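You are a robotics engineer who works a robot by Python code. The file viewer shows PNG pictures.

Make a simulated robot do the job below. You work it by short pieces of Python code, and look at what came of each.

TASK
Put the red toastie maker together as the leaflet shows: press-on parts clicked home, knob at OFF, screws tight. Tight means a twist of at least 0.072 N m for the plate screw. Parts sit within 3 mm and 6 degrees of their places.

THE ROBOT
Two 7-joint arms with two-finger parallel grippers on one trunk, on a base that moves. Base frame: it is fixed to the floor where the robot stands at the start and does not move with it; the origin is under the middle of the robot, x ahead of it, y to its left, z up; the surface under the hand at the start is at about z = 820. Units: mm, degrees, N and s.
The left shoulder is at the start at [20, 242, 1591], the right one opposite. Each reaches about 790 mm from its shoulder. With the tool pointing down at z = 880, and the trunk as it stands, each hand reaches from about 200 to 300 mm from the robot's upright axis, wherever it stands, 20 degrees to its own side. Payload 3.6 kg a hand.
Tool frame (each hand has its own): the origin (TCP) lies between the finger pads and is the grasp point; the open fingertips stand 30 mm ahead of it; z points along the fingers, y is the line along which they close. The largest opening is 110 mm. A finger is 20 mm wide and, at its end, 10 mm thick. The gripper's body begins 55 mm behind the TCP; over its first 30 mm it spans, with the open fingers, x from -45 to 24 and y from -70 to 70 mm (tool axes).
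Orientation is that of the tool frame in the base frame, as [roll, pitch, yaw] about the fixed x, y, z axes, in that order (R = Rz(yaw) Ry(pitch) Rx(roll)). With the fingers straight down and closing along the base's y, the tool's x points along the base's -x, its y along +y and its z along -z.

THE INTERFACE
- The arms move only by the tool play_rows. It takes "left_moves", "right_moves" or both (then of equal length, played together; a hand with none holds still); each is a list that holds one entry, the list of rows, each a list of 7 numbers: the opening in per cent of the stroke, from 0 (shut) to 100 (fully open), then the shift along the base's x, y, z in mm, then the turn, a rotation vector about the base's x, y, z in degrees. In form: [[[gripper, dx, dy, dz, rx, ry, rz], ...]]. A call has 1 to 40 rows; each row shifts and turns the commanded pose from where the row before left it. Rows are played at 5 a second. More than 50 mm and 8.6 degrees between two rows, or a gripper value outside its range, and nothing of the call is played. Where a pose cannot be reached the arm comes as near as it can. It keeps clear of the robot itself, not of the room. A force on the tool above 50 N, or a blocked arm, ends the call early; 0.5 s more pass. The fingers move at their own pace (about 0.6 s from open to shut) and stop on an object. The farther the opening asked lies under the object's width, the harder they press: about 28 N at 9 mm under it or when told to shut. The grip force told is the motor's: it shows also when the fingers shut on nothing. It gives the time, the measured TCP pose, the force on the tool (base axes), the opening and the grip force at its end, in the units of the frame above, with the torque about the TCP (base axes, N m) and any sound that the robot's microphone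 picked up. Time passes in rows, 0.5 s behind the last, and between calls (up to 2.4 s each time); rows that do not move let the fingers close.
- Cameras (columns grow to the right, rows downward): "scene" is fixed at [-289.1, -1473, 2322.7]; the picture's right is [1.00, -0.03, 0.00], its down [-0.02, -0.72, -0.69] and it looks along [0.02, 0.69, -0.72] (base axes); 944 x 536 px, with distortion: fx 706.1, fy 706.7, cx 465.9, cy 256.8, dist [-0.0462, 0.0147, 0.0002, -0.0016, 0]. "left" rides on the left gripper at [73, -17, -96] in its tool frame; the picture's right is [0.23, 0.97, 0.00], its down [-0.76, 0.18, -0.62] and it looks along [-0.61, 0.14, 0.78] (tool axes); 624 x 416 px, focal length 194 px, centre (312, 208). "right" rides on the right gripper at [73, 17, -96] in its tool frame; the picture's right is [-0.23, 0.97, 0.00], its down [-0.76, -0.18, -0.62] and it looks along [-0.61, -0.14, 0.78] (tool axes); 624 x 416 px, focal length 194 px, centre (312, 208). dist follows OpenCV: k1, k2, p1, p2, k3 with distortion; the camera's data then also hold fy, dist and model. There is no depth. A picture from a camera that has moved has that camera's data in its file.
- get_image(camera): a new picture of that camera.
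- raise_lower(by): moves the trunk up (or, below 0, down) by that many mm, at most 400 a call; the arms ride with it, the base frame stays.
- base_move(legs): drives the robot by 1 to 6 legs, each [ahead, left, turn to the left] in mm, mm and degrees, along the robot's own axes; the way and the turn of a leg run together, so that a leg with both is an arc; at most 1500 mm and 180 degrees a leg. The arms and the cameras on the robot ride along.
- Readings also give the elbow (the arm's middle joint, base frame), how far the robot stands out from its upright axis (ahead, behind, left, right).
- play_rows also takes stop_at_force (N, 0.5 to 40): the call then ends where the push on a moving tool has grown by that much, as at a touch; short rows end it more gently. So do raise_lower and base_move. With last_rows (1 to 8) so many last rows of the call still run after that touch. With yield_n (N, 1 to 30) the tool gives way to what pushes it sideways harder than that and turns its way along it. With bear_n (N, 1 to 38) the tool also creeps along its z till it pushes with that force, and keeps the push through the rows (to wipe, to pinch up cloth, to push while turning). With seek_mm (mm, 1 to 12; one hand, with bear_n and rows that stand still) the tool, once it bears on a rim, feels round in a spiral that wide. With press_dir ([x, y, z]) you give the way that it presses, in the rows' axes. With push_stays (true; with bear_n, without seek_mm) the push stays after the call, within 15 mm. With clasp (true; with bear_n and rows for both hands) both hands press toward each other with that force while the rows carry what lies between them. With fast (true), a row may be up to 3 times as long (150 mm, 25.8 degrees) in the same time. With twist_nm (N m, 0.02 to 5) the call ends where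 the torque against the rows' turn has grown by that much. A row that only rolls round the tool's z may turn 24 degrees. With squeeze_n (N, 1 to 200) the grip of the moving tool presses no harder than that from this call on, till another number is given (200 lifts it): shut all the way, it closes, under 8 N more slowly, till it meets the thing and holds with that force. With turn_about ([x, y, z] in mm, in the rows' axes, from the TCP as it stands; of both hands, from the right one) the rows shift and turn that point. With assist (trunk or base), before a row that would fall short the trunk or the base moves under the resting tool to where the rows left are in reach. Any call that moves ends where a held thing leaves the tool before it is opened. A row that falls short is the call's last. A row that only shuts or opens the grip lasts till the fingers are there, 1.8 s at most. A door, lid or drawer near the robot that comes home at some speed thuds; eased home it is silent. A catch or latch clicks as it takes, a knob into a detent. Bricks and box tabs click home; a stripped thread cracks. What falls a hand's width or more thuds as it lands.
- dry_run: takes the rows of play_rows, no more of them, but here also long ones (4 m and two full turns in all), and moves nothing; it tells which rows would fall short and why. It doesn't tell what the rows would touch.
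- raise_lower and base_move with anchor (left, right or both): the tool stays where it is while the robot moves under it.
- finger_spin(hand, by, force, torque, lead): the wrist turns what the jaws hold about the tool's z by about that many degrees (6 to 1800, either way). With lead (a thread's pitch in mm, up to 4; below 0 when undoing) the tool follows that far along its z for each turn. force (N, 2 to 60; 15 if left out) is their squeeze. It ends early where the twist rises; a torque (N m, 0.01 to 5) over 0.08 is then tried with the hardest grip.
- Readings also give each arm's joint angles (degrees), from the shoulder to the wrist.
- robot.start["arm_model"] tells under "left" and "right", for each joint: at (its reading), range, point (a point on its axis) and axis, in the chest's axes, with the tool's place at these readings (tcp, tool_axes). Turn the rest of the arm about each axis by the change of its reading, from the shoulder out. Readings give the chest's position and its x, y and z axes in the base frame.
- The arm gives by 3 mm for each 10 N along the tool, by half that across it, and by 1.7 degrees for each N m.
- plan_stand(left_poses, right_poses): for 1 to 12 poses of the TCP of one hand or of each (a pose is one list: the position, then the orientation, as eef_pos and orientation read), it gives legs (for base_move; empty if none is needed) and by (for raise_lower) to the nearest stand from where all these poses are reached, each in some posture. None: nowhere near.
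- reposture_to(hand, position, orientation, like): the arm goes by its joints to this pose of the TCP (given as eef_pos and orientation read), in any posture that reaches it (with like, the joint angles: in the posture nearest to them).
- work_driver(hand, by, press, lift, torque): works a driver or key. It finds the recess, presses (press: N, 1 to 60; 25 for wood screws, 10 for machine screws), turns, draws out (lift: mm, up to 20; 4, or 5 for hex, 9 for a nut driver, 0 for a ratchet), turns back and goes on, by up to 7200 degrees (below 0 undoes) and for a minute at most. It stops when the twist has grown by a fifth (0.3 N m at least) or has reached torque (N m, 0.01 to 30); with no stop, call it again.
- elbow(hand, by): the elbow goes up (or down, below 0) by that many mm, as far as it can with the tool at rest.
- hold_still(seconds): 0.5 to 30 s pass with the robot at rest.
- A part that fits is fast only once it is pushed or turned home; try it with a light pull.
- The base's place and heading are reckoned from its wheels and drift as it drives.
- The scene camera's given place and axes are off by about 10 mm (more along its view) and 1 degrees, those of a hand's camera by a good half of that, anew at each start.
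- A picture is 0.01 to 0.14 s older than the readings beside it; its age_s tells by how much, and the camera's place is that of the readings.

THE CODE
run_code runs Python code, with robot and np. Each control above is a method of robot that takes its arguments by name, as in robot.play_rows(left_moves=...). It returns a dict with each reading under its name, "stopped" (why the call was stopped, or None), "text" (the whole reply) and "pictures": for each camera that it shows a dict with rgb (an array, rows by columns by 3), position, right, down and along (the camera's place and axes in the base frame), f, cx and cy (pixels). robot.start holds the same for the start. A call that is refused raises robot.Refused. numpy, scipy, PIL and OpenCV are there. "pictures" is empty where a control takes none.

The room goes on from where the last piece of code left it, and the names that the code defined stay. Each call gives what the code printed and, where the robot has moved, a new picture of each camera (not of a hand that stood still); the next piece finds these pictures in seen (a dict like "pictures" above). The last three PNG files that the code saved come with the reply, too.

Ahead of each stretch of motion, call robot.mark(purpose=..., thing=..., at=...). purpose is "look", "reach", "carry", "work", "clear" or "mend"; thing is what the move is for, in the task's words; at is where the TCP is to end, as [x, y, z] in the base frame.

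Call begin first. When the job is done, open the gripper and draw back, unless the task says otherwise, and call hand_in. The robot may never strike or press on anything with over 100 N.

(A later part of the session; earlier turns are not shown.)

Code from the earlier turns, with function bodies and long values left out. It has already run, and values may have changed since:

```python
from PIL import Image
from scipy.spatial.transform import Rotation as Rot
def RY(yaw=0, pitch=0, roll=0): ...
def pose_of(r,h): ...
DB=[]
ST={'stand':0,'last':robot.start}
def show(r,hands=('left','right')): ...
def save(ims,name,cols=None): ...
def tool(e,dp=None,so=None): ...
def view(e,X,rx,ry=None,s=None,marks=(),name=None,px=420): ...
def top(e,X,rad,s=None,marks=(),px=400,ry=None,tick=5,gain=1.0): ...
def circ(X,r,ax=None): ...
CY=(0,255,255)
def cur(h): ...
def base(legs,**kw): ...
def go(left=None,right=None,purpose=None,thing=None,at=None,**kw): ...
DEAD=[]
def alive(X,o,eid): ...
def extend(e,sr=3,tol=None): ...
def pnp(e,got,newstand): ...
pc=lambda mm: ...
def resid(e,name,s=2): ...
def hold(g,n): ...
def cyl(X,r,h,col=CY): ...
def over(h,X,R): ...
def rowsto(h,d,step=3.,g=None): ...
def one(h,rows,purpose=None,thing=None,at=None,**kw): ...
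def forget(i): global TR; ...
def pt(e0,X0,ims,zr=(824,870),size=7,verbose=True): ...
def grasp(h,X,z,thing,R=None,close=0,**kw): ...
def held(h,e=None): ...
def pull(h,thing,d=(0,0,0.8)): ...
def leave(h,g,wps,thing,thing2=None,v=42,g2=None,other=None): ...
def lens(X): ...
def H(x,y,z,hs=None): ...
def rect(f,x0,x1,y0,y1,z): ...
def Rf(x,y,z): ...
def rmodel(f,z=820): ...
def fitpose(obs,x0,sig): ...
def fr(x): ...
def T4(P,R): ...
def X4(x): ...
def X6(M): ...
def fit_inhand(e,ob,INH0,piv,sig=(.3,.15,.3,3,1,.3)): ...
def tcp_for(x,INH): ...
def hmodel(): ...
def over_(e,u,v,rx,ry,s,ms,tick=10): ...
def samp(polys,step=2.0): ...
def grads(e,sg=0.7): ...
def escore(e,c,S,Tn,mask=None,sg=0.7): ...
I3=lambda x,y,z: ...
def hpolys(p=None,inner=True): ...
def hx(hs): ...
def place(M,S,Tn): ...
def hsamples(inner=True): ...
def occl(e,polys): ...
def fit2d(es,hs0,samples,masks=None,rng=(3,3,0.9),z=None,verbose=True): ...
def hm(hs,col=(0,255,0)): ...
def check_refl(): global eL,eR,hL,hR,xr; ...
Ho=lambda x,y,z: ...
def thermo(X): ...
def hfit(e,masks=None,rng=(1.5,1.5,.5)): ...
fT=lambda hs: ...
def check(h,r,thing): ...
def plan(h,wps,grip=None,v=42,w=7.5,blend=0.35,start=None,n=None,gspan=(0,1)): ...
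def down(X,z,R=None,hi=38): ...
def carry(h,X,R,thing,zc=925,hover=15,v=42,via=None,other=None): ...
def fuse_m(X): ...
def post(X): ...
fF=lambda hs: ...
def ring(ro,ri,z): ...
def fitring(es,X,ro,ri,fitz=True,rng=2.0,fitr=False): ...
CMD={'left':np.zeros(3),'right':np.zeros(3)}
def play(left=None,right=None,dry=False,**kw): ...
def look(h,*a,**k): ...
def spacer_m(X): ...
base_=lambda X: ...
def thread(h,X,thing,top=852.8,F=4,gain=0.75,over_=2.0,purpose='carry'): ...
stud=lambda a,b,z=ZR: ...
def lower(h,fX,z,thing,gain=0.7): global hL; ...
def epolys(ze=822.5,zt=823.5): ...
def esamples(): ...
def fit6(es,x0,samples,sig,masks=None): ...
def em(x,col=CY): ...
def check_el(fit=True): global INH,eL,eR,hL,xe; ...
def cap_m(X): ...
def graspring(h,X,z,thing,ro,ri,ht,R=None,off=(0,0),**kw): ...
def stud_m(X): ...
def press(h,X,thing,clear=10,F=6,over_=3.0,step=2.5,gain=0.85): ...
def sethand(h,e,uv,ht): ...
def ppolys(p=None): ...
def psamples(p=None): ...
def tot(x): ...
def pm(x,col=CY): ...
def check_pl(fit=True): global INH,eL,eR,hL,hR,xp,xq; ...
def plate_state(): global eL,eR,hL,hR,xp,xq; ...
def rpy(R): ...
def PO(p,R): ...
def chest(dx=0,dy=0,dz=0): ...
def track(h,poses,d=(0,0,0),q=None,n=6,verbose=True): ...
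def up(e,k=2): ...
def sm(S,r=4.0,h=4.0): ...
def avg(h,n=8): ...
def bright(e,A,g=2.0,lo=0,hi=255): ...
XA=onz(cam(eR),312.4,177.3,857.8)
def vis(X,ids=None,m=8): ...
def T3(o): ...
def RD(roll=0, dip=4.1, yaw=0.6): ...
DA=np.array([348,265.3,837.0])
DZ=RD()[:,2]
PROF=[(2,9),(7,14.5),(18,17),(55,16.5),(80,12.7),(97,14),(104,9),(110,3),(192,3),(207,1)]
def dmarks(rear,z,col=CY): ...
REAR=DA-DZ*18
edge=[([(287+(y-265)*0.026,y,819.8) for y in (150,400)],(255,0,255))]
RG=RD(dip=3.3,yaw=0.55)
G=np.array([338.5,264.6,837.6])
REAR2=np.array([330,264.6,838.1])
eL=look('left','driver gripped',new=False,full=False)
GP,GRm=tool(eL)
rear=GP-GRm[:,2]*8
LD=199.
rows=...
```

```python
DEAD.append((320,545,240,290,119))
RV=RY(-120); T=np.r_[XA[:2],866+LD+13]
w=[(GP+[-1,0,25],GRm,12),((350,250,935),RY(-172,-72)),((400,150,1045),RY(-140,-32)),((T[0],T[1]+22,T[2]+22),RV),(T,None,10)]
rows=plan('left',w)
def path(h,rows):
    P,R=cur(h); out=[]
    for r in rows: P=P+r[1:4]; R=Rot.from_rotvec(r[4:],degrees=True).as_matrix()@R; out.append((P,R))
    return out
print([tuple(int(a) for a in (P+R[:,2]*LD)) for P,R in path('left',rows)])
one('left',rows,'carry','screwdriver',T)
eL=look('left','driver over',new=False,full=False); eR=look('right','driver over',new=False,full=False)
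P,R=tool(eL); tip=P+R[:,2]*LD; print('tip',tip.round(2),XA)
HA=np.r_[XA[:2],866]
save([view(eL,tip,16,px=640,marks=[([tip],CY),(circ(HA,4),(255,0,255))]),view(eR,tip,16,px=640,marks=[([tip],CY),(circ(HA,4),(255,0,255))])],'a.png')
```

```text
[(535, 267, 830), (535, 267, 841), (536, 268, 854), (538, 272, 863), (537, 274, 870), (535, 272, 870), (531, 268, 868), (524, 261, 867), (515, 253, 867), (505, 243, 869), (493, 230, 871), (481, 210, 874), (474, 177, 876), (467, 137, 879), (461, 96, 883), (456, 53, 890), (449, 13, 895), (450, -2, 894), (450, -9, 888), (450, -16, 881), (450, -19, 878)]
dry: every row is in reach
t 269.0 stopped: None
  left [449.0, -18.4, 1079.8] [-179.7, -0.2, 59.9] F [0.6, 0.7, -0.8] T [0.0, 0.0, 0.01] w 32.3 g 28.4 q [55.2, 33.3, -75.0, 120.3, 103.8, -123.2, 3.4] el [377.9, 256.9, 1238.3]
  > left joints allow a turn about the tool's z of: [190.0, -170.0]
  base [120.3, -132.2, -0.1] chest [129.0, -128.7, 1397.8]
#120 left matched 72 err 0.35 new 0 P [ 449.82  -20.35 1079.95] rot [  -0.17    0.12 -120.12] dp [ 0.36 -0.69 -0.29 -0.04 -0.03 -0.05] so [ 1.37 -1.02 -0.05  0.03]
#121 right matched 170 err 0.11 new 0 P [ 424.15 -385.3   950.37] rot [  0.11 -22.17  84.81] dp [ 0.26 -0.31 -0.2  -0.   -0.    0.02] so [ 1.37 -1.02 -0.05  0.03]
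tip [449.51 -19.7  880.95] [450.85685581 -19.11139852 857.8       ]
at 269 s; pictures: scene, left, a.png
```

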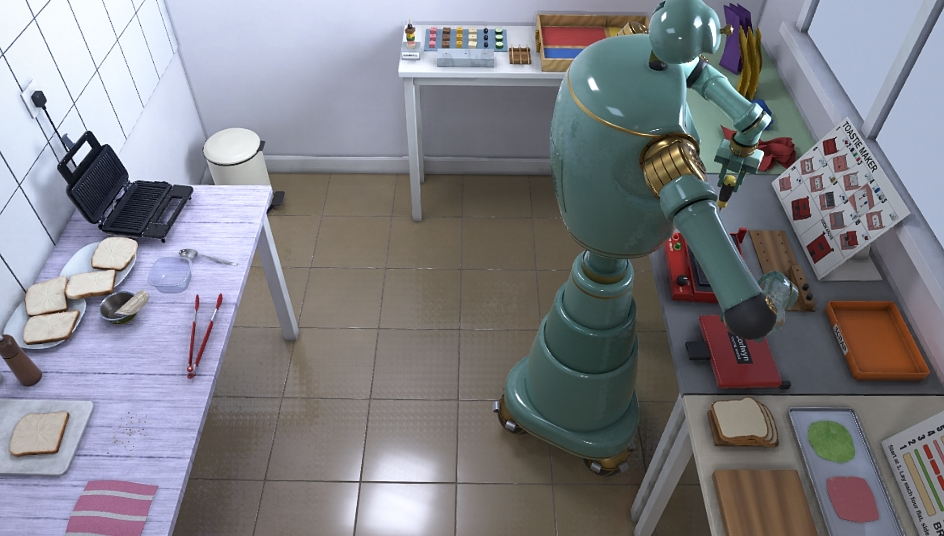

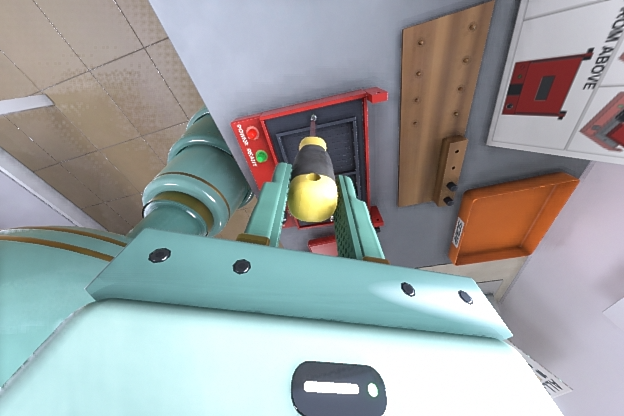

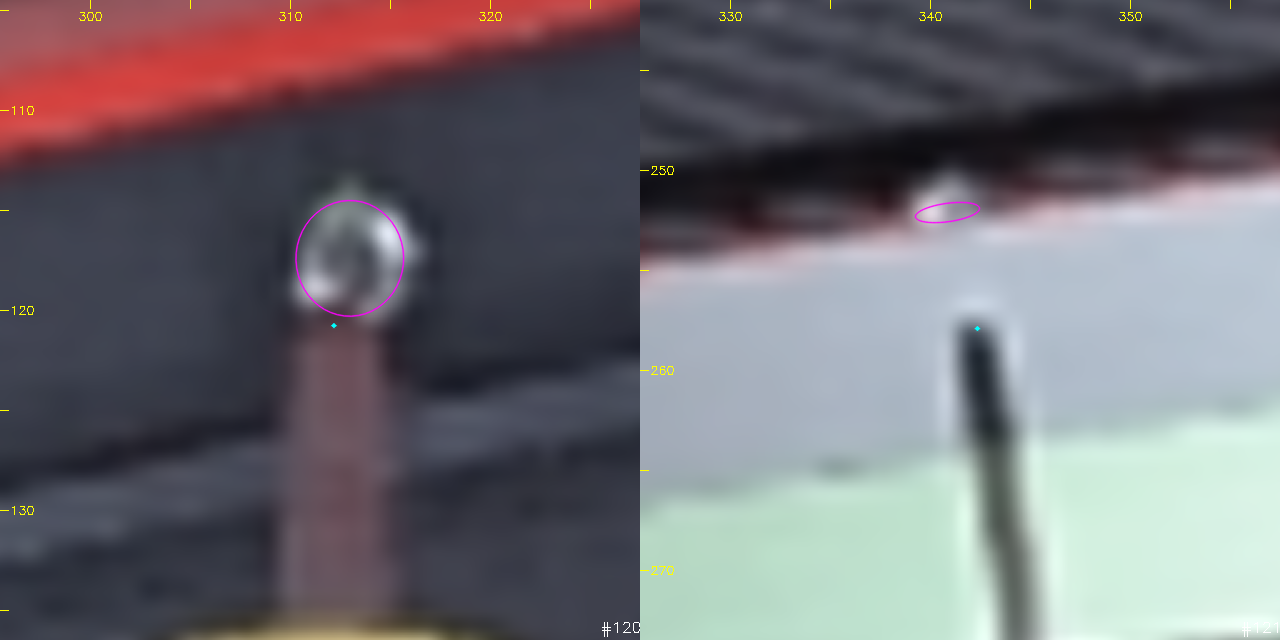

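```python
LD=200.5
def dtip(e): P,R=tool(e); return P+R[:,2]*LD
def dcheck(Hd):
    global eL,eR
    eL=look('left','driver over',new=False,full=False); eR=look('right','driver over',new=False,full=False)
    tip=dtip(eL); print('tip',tip.round(2),'to go',(Hd-tip).round(2))
    save([view(eL,tip,16,px=640,marks=[([tip],CY),(circ(Hd,4),(255,0,255))]),view(eR,tip,16,px=640,marks=[([tip],CY),(circ(Hd,4),(255,0,255))])],'a.png')
d=HA+[0,0,6.5]-dtip(eL); d[:2]*=0.8; print(d)
one('left',rowsto('left',d,3.5),'carry','screwdriver',cur('left')[0]+d,nodry=True)
dcheck(HA)
```

```text
[ 1.08030948  0.46683524 -6.95013638]
t 269.9 stopped: None
  left [448.9, -17.6, 1073.3] [-179.8, -0.2, 60.0] F [-0.3, -0.3, -0.5] T [0.04, -0.01, 0.01] w 32.3 g 27.5 q [53.2, 33.2, -73.7, 119.7, 102.5, -123.8, 2.5] el [370.7, 261.2, 1229.3]
  > left joints allow a turn about the tool's z of: [190.0, -170.0]
  base [120.3, -132.2, -0.1] chest [130.1, -129.7, 1395.7]
#122 left matched 81 err 0.37 new 0 P [ 451.04  -19.4  1072.54] rot [  -0.08    0.17 -120.05] dp [ 1.02 -0.47 -0.23 -0.04 -0.07 -0.07] so [ 1.37 -1.02 -0.05  0.03]
#123 right matched 170 err 0.12 new 0 P [ 424.12 -385.28  950.24] rot [  0.12 -22.18  84.82] dp [ 0.19 -0.19 -0.18 -0.   -0.    0.03] so [ 1.37 -1.02 -0.05  0.03]
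tip [451.09 -18.75 872.04] to go [-0.23 -0.36 -6.04]
at 270 s; pictures: scene, left, a.png
```

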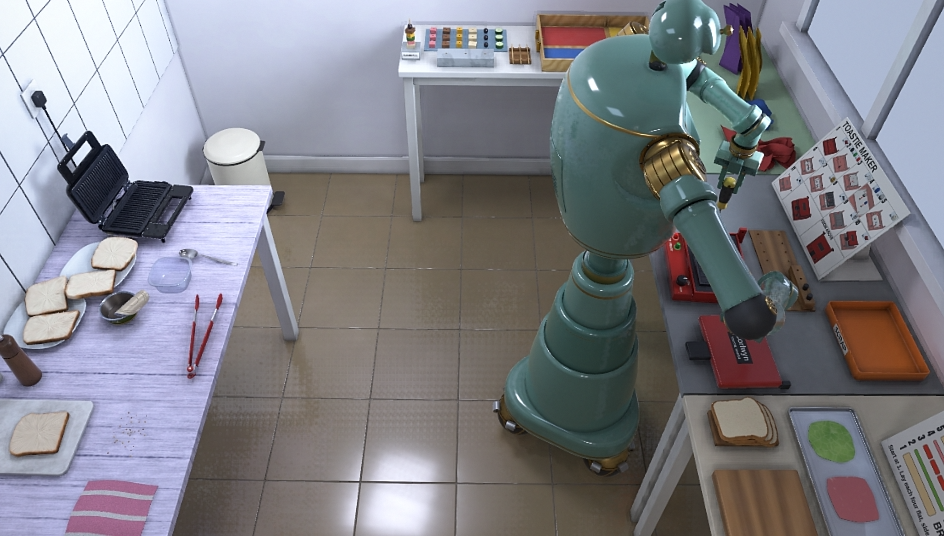

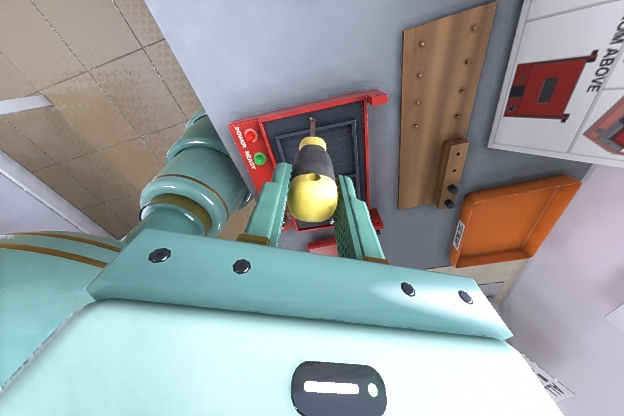

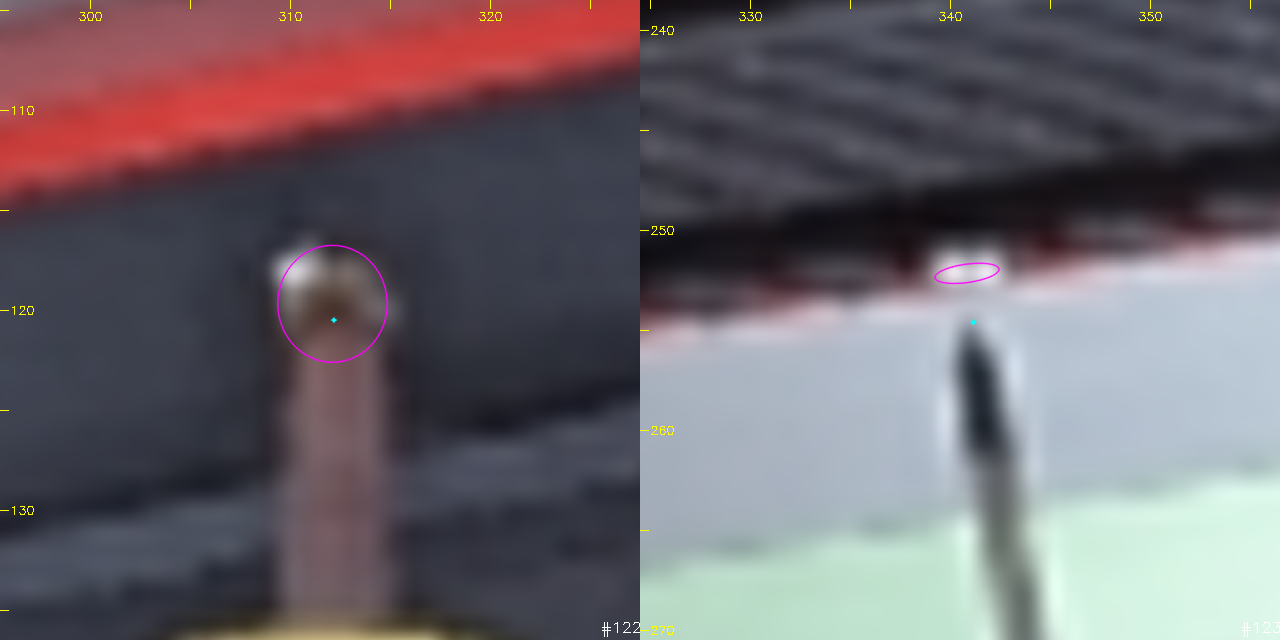

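```python
robot.mark(purpose='work',thing='plate screw',at=[451,-19,1061])
r=robot.work_driver(hand='left',by=2700,press=10,lift=4,torque=0.10); show(r)
ST['nleft']=ST.get('nleft',0)+1
dcheck(HA)
```

```text
t 326.3 stopped: None
  left [449.7, -17.3, 1067.5] [179.9, 0.3, -67.6] F [0.6, -0.3, -0.6] T [-0.01, 0.01, -0.01] w 32.6 g 27.7 q [70.9, 34.6, -94.3, 119.0, 99.3, -102.3, -129.7] el [405.9, 266.0, 1298.3]
  right [422.6, -385.0, 951.7] [179.9, 22.2, -95.2] F [0.3, 0.5, -0.3] T [-0.01, 0.0, -0.03] w 89.8 g 0.1 q [44.5, 65.0, -87.7, 111.0, 83.2, -50.0, -26.6] el [256.4, -642.3, 1282.1]
  > turned: 958.0
  base [120.3, -132.2, -0.1] chest [129.7, -129.6, 1396.0]
#124 left matched 53 err 0.45 new 0 P [ 450.61  -18.14 1067.48] rot [  0.09  -0.29 112.27] dp [ 0.39 -0.16 -0.34  0.   -0.04 -0.06] so [ 1.37 -1.02 -0.05  0.03]
#125 right matched 170 err 0.1 new 0 P [ 424.21 -385.52  950.42] rot [  0.11 -22.17  84.81] dp [ 0.42 -0.43 -0.3  -0.01 -0.01  0.02] so [ 1.37 -1.02 -0.05  0.03]
tip [449.91 -17.31 866.98] to go [ 0.94 -1.81 -0.98]
at 326 s; pictures: scene, left, a.png
```

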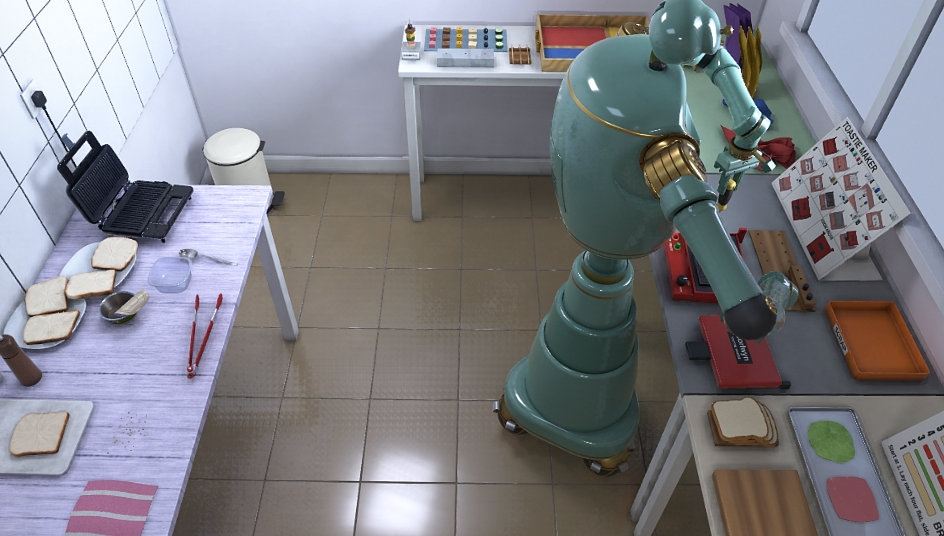

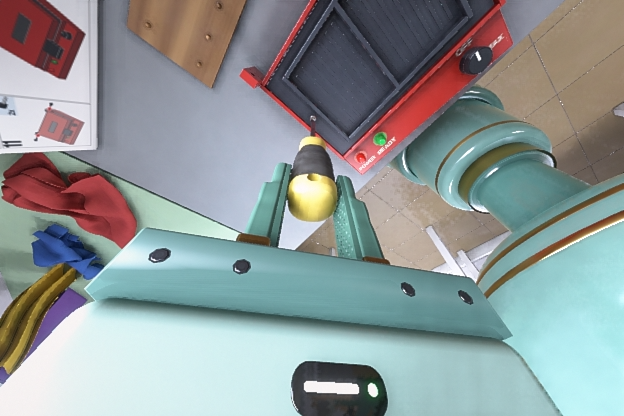

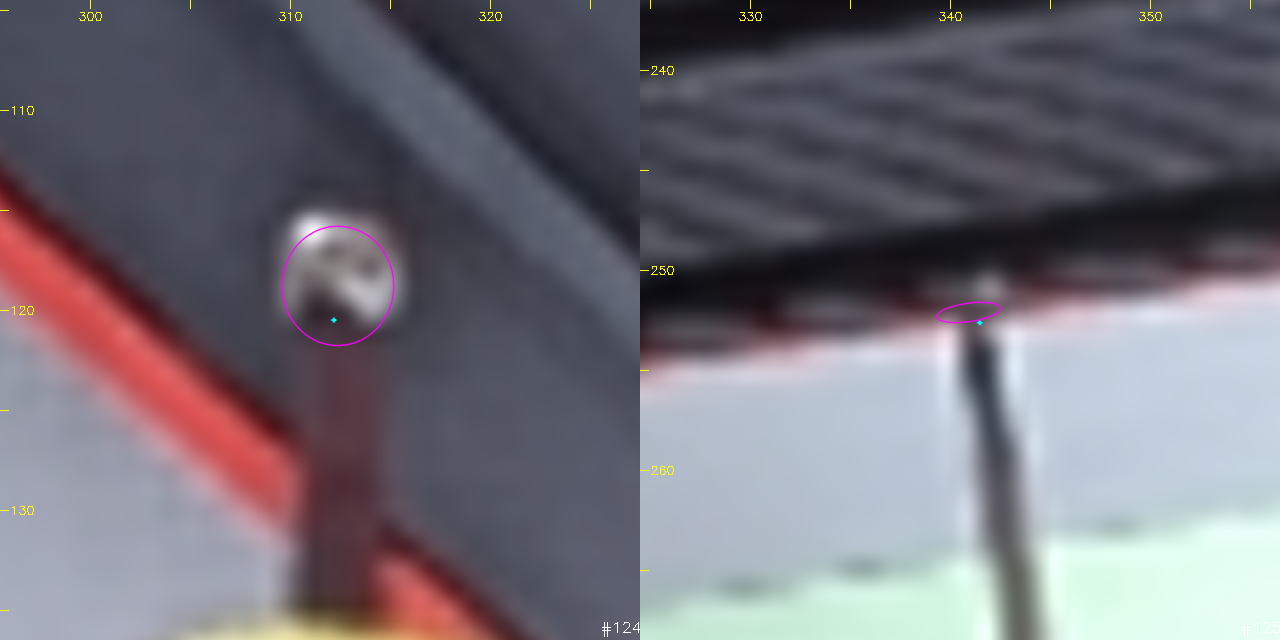

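```python
print(r['text'])
play(left=[[0,0.6,-1.2,1.0,0,0,0]],quiet=True)
robot.mark(purpose='work',thing='plate screw',at=[451,-19,1060])
r=robot.work_driver(hand='left',by=2000,press=10,lift=4,torque=0.10); show(r)
ST['nleft']=ST.get('nleft',0)+1
dcheck(HA-[0,0,4])
```

```text
clock: 326.3
left_eef_pos: [449.7, -17.3, 1067.5]
left_orientation: [179.9, 0.3, -67.6]
left_force: [0.6, -0.3, -0.6]
left_wrist_torque: [-0.01, 0.01, -0.01]
left_gripper_width: 32.6
left_grip_force: 27.7
left_joint angles: [70.9, 34.6, -94.3, 119.0, 99.3, -102.3, -129.7]
left_elbow: [405.9, 266.0, 1298.3]
right_eef_pos: [422.6, -385.0, 951.7]
right_orientation: [179.9, 22.2, -95.2]
right_force: [0.3, 0.5, -0.3]
right_wrist_torque: [-0.01, 0.0, -0.03]
right_gripper_width: 89.8
right_grip_force: 0.1
right_joint angles: [44.5, 65.0, -87.7, 111.0, 83.2, -50.0, -26.6]
right_elbow: [256.4, -642.3, 1282.1]
trunk travel left (down, up): [-509.0, 254.0]
robot x, y, heading: [120.3, -132.2, -0.1]
stands out: [398.0, 282.0, 456.0, 579.0]
chest position: [129.7, -129.6, 1396.0]
chest axes: [[0.9997, -0.0015, -0.0252], [0.0015, 1.0, 0.0], [0.0252, -0.0001, 0.9997]]
turned: 958.0
t 376.6 stopped: None
  left [448.8, -19.1, 1066.5] [180.0, 0.4, -78.2] F [0.2, 1.0, 0.0] T [0.0, 0.01, 0.0] w 32.6 g 27.5 q [76.1, 33.7, -100.4, 119.2, 98.7, -96.7, -140.4] el [415.4, 258.7, 1317.4]
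  right [422.8, -385.1, 951.6] [179.9, 22.2, -95.2] F [0.9, -0.1, 0.8] T [0.03, 0.0, 0.02] w 89.8 g 0.1 q [44.6, 65.2, -87.7, 111.2, 83.2, -50.1, -26.5] el [257.3, -642.6, 1280.6]
  > turned: 111.0
  base [120.3, -132.2, -0.1] chest [130.0, -130.0, 1394.0]
#126 left matched 61 err 0.43 new 0 P [ 450.2   -19.28 1066.13] rot [ -0.07  -0.43 101.79] dp [ 0.25 -0.24 -0.35 -0.01 -0.    0.02] so [ 1.37 -1.02 -0.05  0.03]
#127 right matched 170 err 0.11 new 0 P [ 424.28 -385.43  950.39] rot [  0.11 -22.17  84.81] dp [ 0.29 -0.29 -0.23 -0.   -0.    0.02] so [ 1.37 -1.02 -0.05  0.03]
tip [450.13 -17.77 865.63] to go [ 0.73 -1.34 -3.63]
at 377 s; pictures: scene, left, a.png
```

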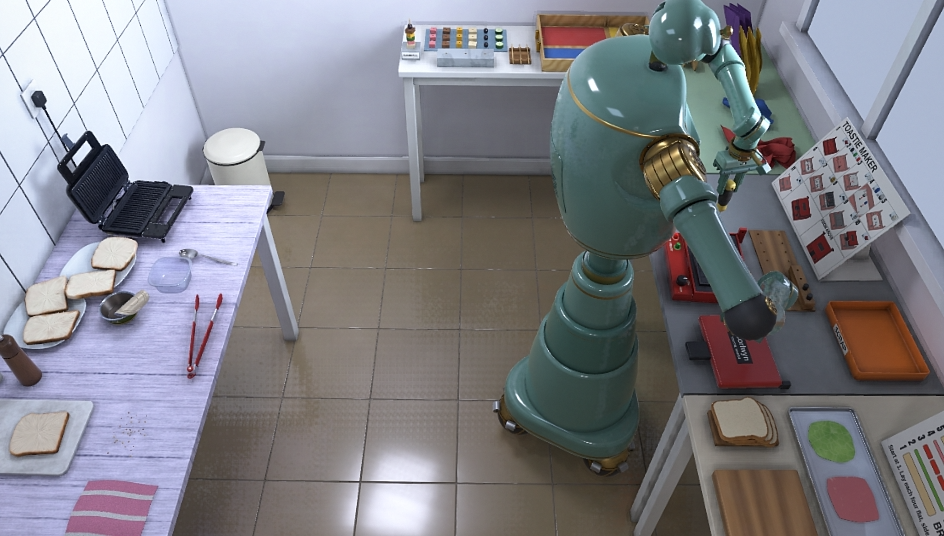

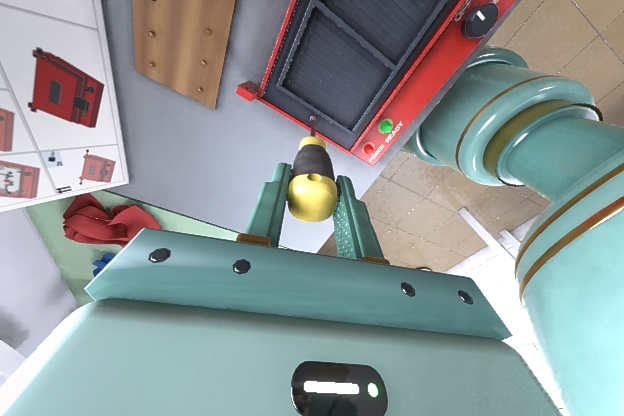

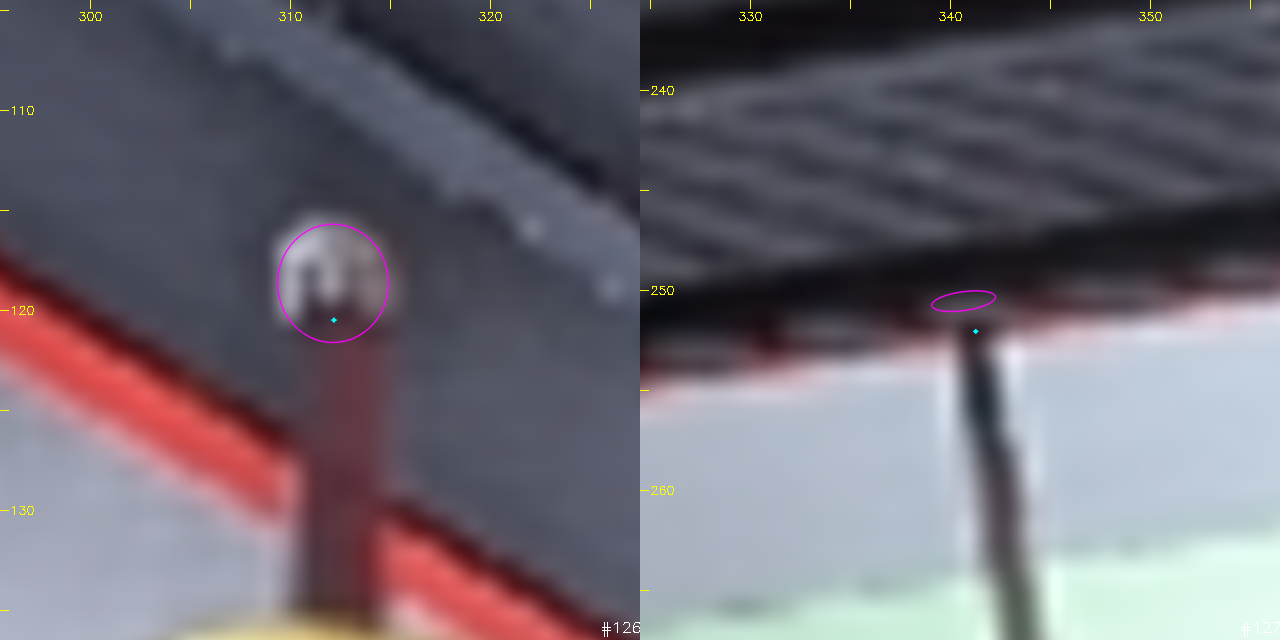

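```python
print({k:v for k,v in r.items() if k not in('pictures','text')}); print(r['text'][-300:])
import inspect
try: print(robot.work_driver.__doc__)
except Exception as ex: print(ex)
bR=bright(eR,avg('right',12),1.3,0,255); bL=bright(eL,avg('left',12),1.2,0,220)
save([view(bR,HA,10,px=600),view(bR,HA,10,px=600,marks=[(circ(HA-[0,0,k],4.1),c) for k,c in((0,CY),(4,(255,0,255)))]),view(bL,HA,10,px=600)],'a.png')
```

```text
{'stopped': None, 'clock': 376.6, 'left_eef_pos': [448.8, -19.1, 1066.5], 'left_orientation': [180.0, 0.4, -78.2], 'left_force': [0.2, 1.0, 0.0], 'left_wrist_torque': [0.0, 0.01, 0.0], 'left_gripper_width': 32.6, 'left_grip_force': 27.5, 'left_joint angles': [76.1, 33.7, -100.4, 119.2, 98.7, -96.7, -140.4], 'left_elbow': [415.4, 258.7, 1317.4], 'right_eef_pos': [422.8, -385.1, 951.6], 'right_orientation': [179.9, 22.2, -95.2], 'right_force': [0.9, -0.1, 0.8], 'right_wrist_torque': [0.03, 0.0, 0.02], 'right_gripper_width': 89.8, 'right_grip_force': 0.1, 'right_joint angles': [44.6, 65.2, -87.7, 111.2, 83.2, -50.1, -26.5], 'right_elbow': [257.3, -642.6, 1280.6], 'trunk travel left (down, up)': [-508.0, 255.0], 'robot x, y, heading': [120.3, -132.2, -0.1], 'stands out': [389.0, 282.0, 455.0, 579.0], 'chest position': [130.0, -130.0, 1394.0], 'chest axes': [[0.9997, -0.0015, -0.0257], [0.0015, 1.0, 0.0001], [0.0257, -0.0001, 0.9997]], 'turned': 111.0}
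: [257.3, -642.6, 1280.6]
trunk travel left (down, up): [-508.0, 255.0]
robot x, y, heading: [120.3, -132.2, -0.1]
stands out: [389.0, 282.0, 455.0, 579.0]
chest position: [130.0, -130.0, 1394.0]
chest axes: [[0.9997, -0.0015, -0.0257], [0.0015, 1.0, 0.0001], [0.0257, -0.0001, 0.9997]]
turned: 111.0
None
at 377 s; pictures: a.png
```

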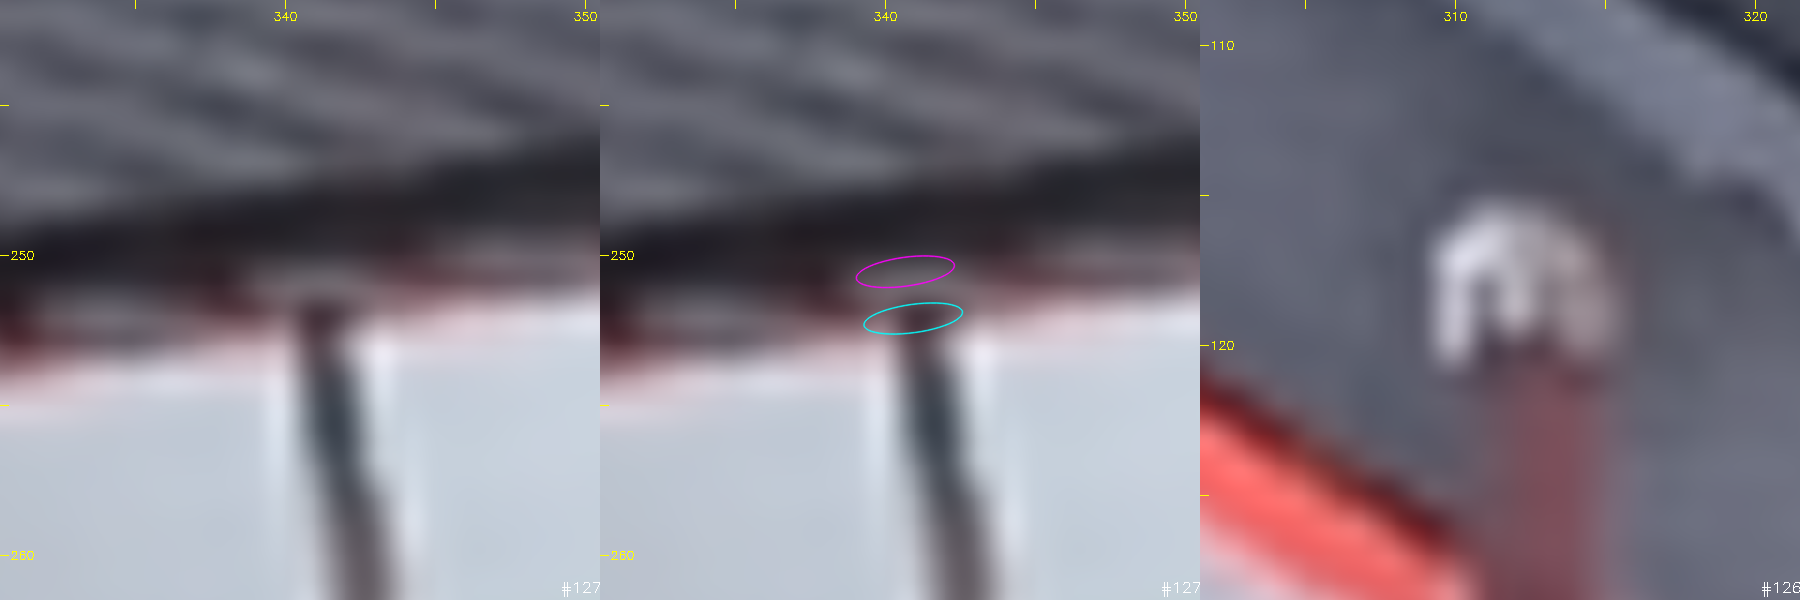

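```python
def upright(e,Hd,zt,gain=0.8):
    """one row that sets the driver upright with its tip over Hd at height zt"""
    P,R=tool(e); z=R[:,2]; rv=np.cross(z,[0,0,-1.]); d=np.r_[Hd[:2]-P[:2],zt+LD-P[2]]; d[:2]*=gain
    return [0.]+[float(a) for a in d]+[float(a) for a in np.degrees(rv)*gain]
rows=[upright(eL,HA,868)]+[[0,0,0,0,0,0,22.5]]*12
print(rows[0])
one('left',rows,'work','plate screw',np.r_[HA[:2],868+LD])
print(ST['last']['text'].split('\n')[-6:])
dcheck(HA-[0,0,2.3])
```

```text
[0.0, 0.521632989119371, 0.13171674026185087, 2.3740260162928735, -0.34454262531095214, -0.016812145405672895, -0.0]
dry: every row is in reach
t 379.8 stopped: None
  left [449.3, -17.1, 1069.0] [-179.9, -0.2, -168.5] F [-1.1, -0.1, 0.8] T [0.02, 0.0, -0.03] w 32.6 g 28.0 q [87.6, 31.3, -113.2, 119.2, 98.0, -82.8, 126.9] el [428.4, 249.5, 1366.8]
  > left joints allow a turn about the tool's z of: [300.0, -40.0]
  base [120.3, -132.2, -0.1] chest [130.2, -129.0, 1394.3]
["left joints allow a turn about the tool's z of: [300.0, -40.0]", 'trunk travel left (down, up): [-508.0, 255.0]', 'robot x, y, heading: [120.3, -132.2, -0.1]', 'stands out: [391.0, 282.0, 451.0, 579.0]', 'chest position: [130.2, -129.0, 1394.3]', 'chest axes: [[0.9997, -0.0015, -0.0252], [0.0015, 1.0, -0.0002], [0.0252, 0.0001, 0.9997]]']
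#128 left matched 56 err 0.45 new 0 P [ 451.26  -17.98 1068.46] rot [-0.22  0.16 11.53] dp [ 0.27  0.36 -0.24 -0.16 -0.02  0.  ] so [ 1.37 -1.02 -0.05  0.03]
#129 right matched 171 err 0.1 new 0 P [ 424.26 -385.33  950.41] rot [  0.11 -22.17  84.8 ] dp [ 0.47 -0.38 -0.1  -0.   -0.01  0.02] so [ 1.37 -1.02 -0.05  0.03]
tip [450.88 -18.86 867.96] to go [-0.02 -0.25 -4.26]
at 380 s; pictures: scene, left, a.png
```

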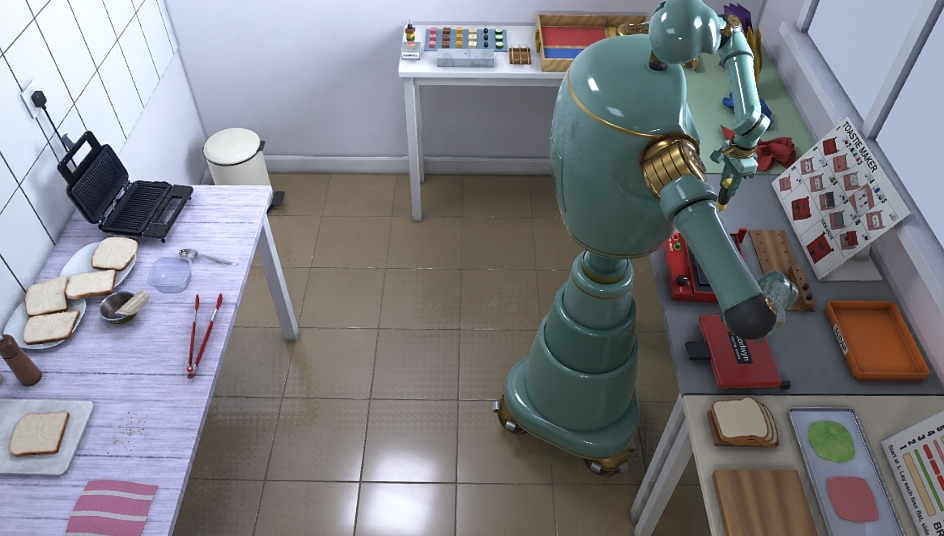

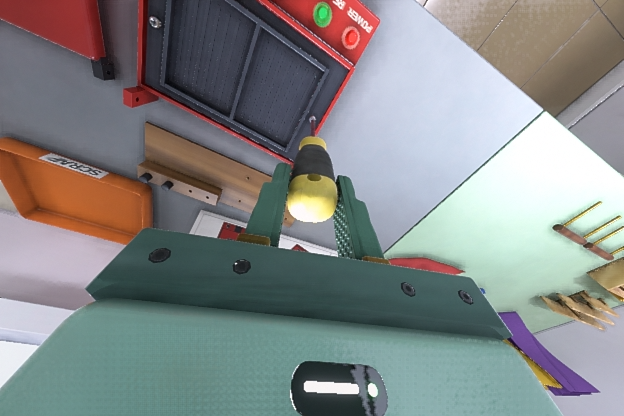

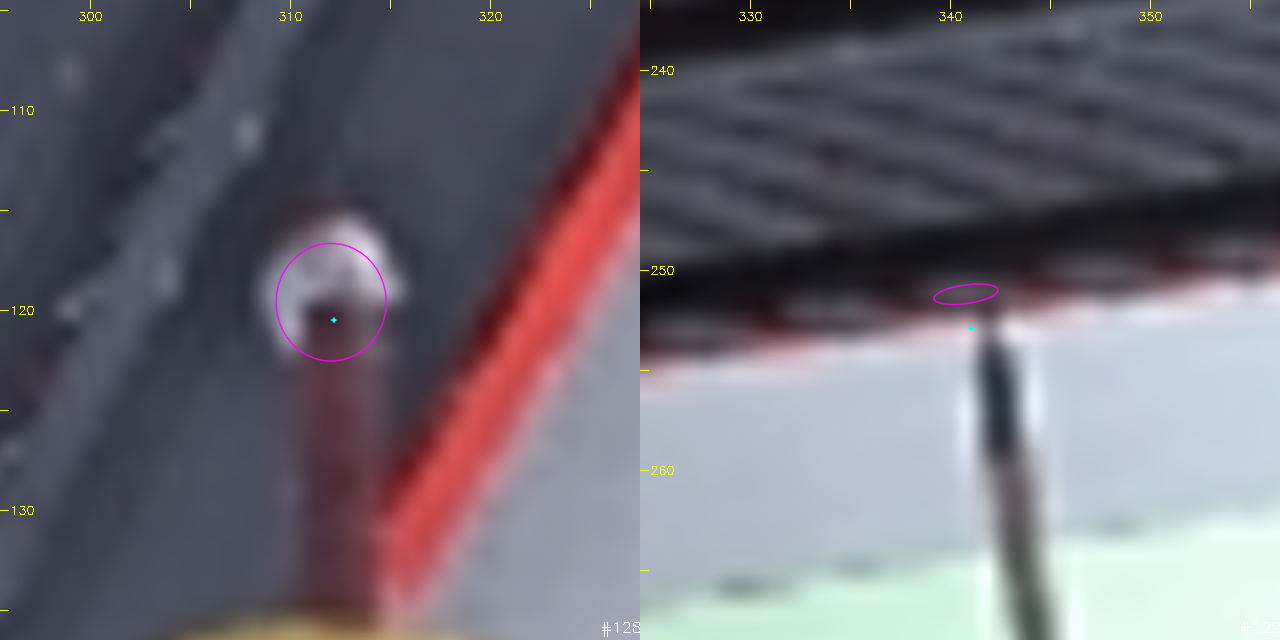

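```python
for i in (121,129,120,128): hfit(DB[i],rng=(3,3,1))
bR=bright(eR,avg('right',12),1.3,0,255); bL=bright(eL,avg('left',12),1.2,0,220)
save([view(bR,HA,8,px=560),view(DB[123],HA,8,px=560),view(bL,HA,8,px=560)],'a.png')
```

```text
fit [121] [ 441.93 -116.96   -5.16] 3115 median 2692
fit [129] [ 441.86 -117.25   -5.11] 3288 median 2859
fit [120] [ 441.26 -122.15   -5.28] 1978 median 1446
fit [128] [ 441.76 -122.18   -4.98] 2443 median 1834
at 380 s; pictures: a.png
```

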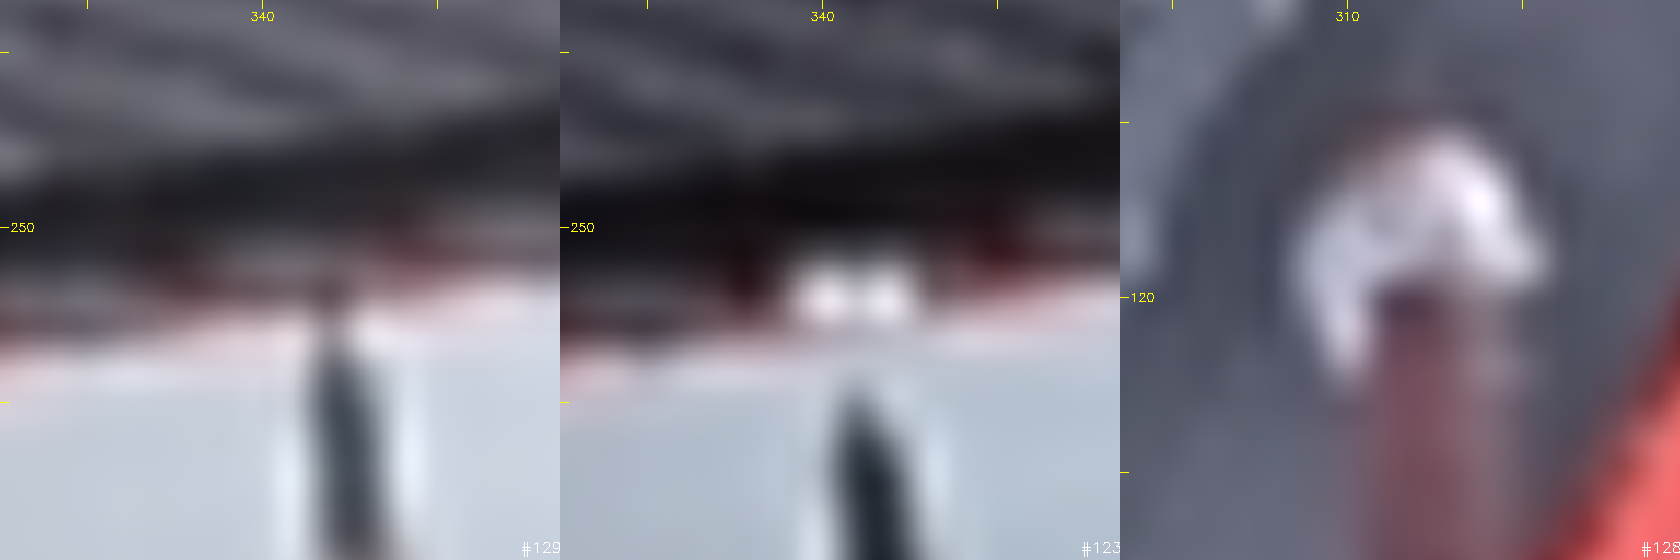

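```python
TIPO=np.array([1.4,0,LD])
def dtip(e): P,R=tool(e); return P+R@TIPO
rows=[[0,1.2,0,-1.5,0,0,0]]+rowsto('left',(0,0,-12),2.0)
r=one('left',rows,'work','plate screw',np.r_[HA[:2],860+LD],stop_at_force=5,nodry=True)
dcheck(HA-[0,0,3])
```

```text
t 381.6 stopped: stopped in row 7 (left hand): the force on the tool changed by as much as was asked; the commanded pose now lies on the row's line, as far along as the tool got
  left [450.2, -18.6, 1060.9] [-179.9, -0.3, -168.5] F [0.2, -0.4, -1.1] T [-0.07, 0.0, 0.02] w 32.6 g 26.9 q [86.6, 31.0, -113.4, 118.2, 97.1, -82.2, 126.3] el [428.8, 248.3, 1359.1]
  > left joints allow a turn about the tool's z of: [300.0, -40.0]
  > stopped in row 7 (left hand): the force on the tool changed by as much as was asked; the commanded pose now lies on the row's line, as far along as the tool got
  base [120.3, -132.2, -0.1] chest [130.3, -129.3, 1394.2]
#130 left matched 65 err 0.48 new 0 P [ 452.83  -18.72 1060.93] rot [-0.05  0.19 11.54] dp [ 0.93  1.06 -0.64  0.02 -0.    0.05] so [ 1.37 -1.02 -0.05  0.03]
#131 right matched 171 err 0.1 new 0 P [ 424.33 -385.24  950.16] rot [  0.11 -22.18  84.82] dp [ 0.55 -0.21 -0.36 -0.01 -0.01  0.02] so [ 1.37 -1.02 -0.05  0.03]
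tip [450.83 -19.31 860.43] to go [0.03 0.2  2.57]
at 382 s; pictures: scene, left, a.png
```

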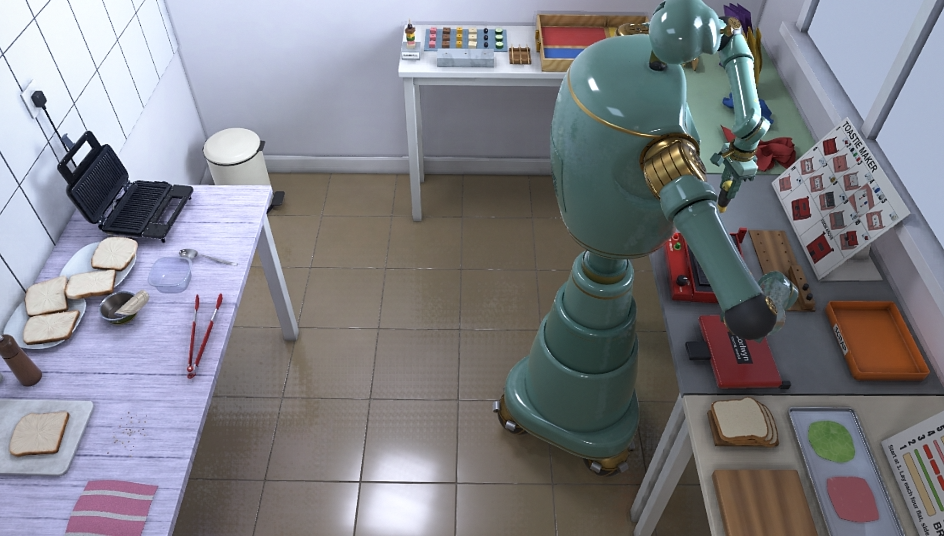

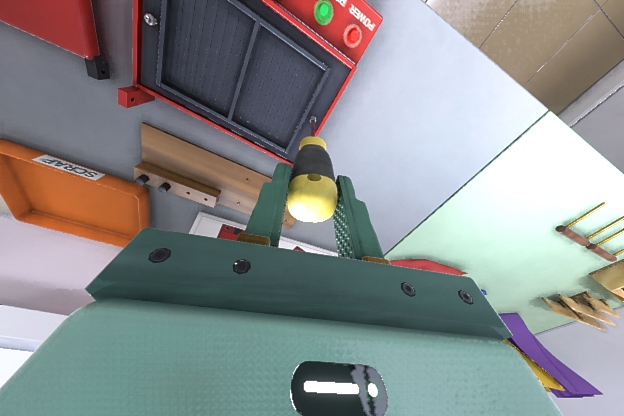

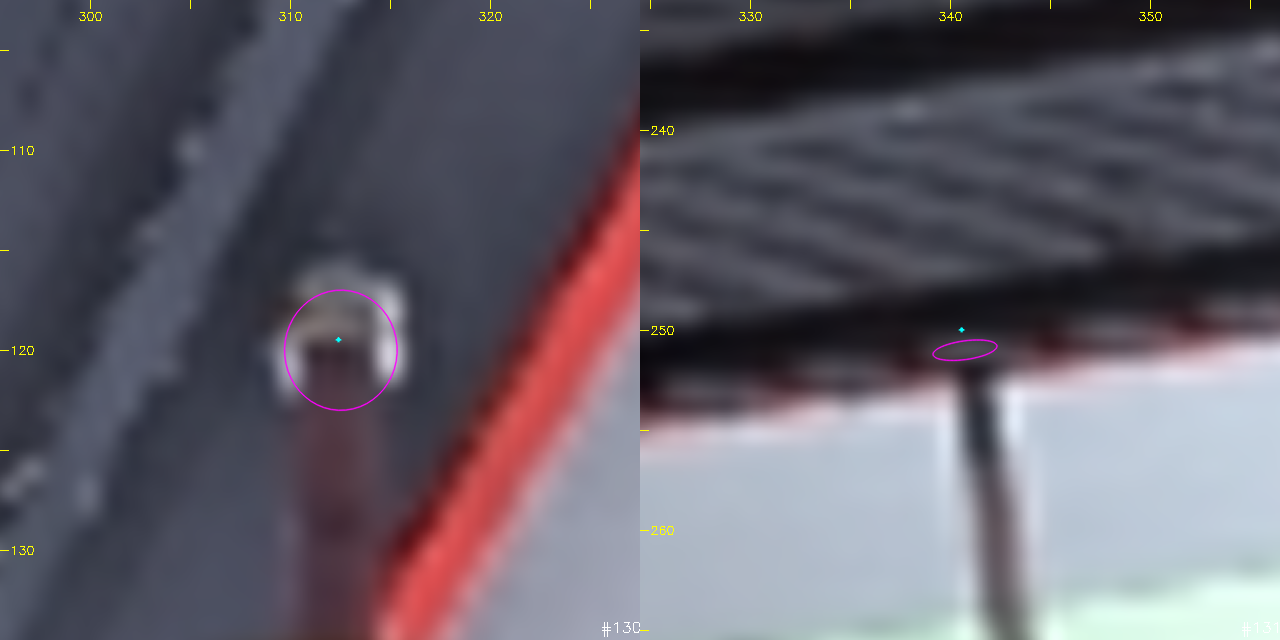

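```python
def stroke(deg=270,step=8.4375,tw=0.085,F=10,pre=2):
    n=int(round(deg/step)); R=cur('left')[1]; y0=ST['last']['left_orientation'][2]
    kw=dict(bear_n=F,twist_nm=tw)
    if step<=8.6: kw['turn_about']=[float(a) for a in R@np.array([TIPO[0],TIPO[1],0])]
    r=one('left',hold(0,pre)+[[0,0,0,0,0,0,-deg/n]]*n,'work','plate screw',cur('left')[0],nodry=True,**kw)
    print('turned',round((y0-r['left_orientation'][2])%360,1)); return r
r=stroke()
dcheck(HA-[0,0,4])
```

```text
t 388.9 stopped: None
  left [449.1, -17.6, 1060.6] [179.9, 0.0, -78.2] F [-0.5, -1.6, 8.1] T [-0.12, 0.07, 0.0] w 32.6 g 27.3 q [78.1, 33.8, -104.0, 118.7, 96.8, -91.8, -142.2] el [415.3, 262.2, 1325.2]
  > left joints allow a turn about the tool's z of: [30.0, -310.0]
  base [120.3, -132.2, -0.1] chest [128.9, -131.3, 1395.3]
turned 269.7
#132 left matched 67 err 0.54 new 0 P [ 449.88  -17.5  1059.91] rot [  0.03   0.04 102.14] dp [-0.15  0.23 -0.78 -0.01 -0.01  0.34] so [ 1.37 -1.02 -0.05  0.03]
#133 right matched 171 err 0.1 new 0 P [ 423.83 -385.4   950.49] rot [  0.1  -22.19  84.82] dp [ 0.29 -0.11 -0.13  0.   -0.01  0.02] so [ 1.37 -1.02 -0.05  0.03]
tip [450.11 -19.02 859.41] to go [ 0.74 -0.09  2.59]
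at 389 s; pictures: scene, left, a.png
```

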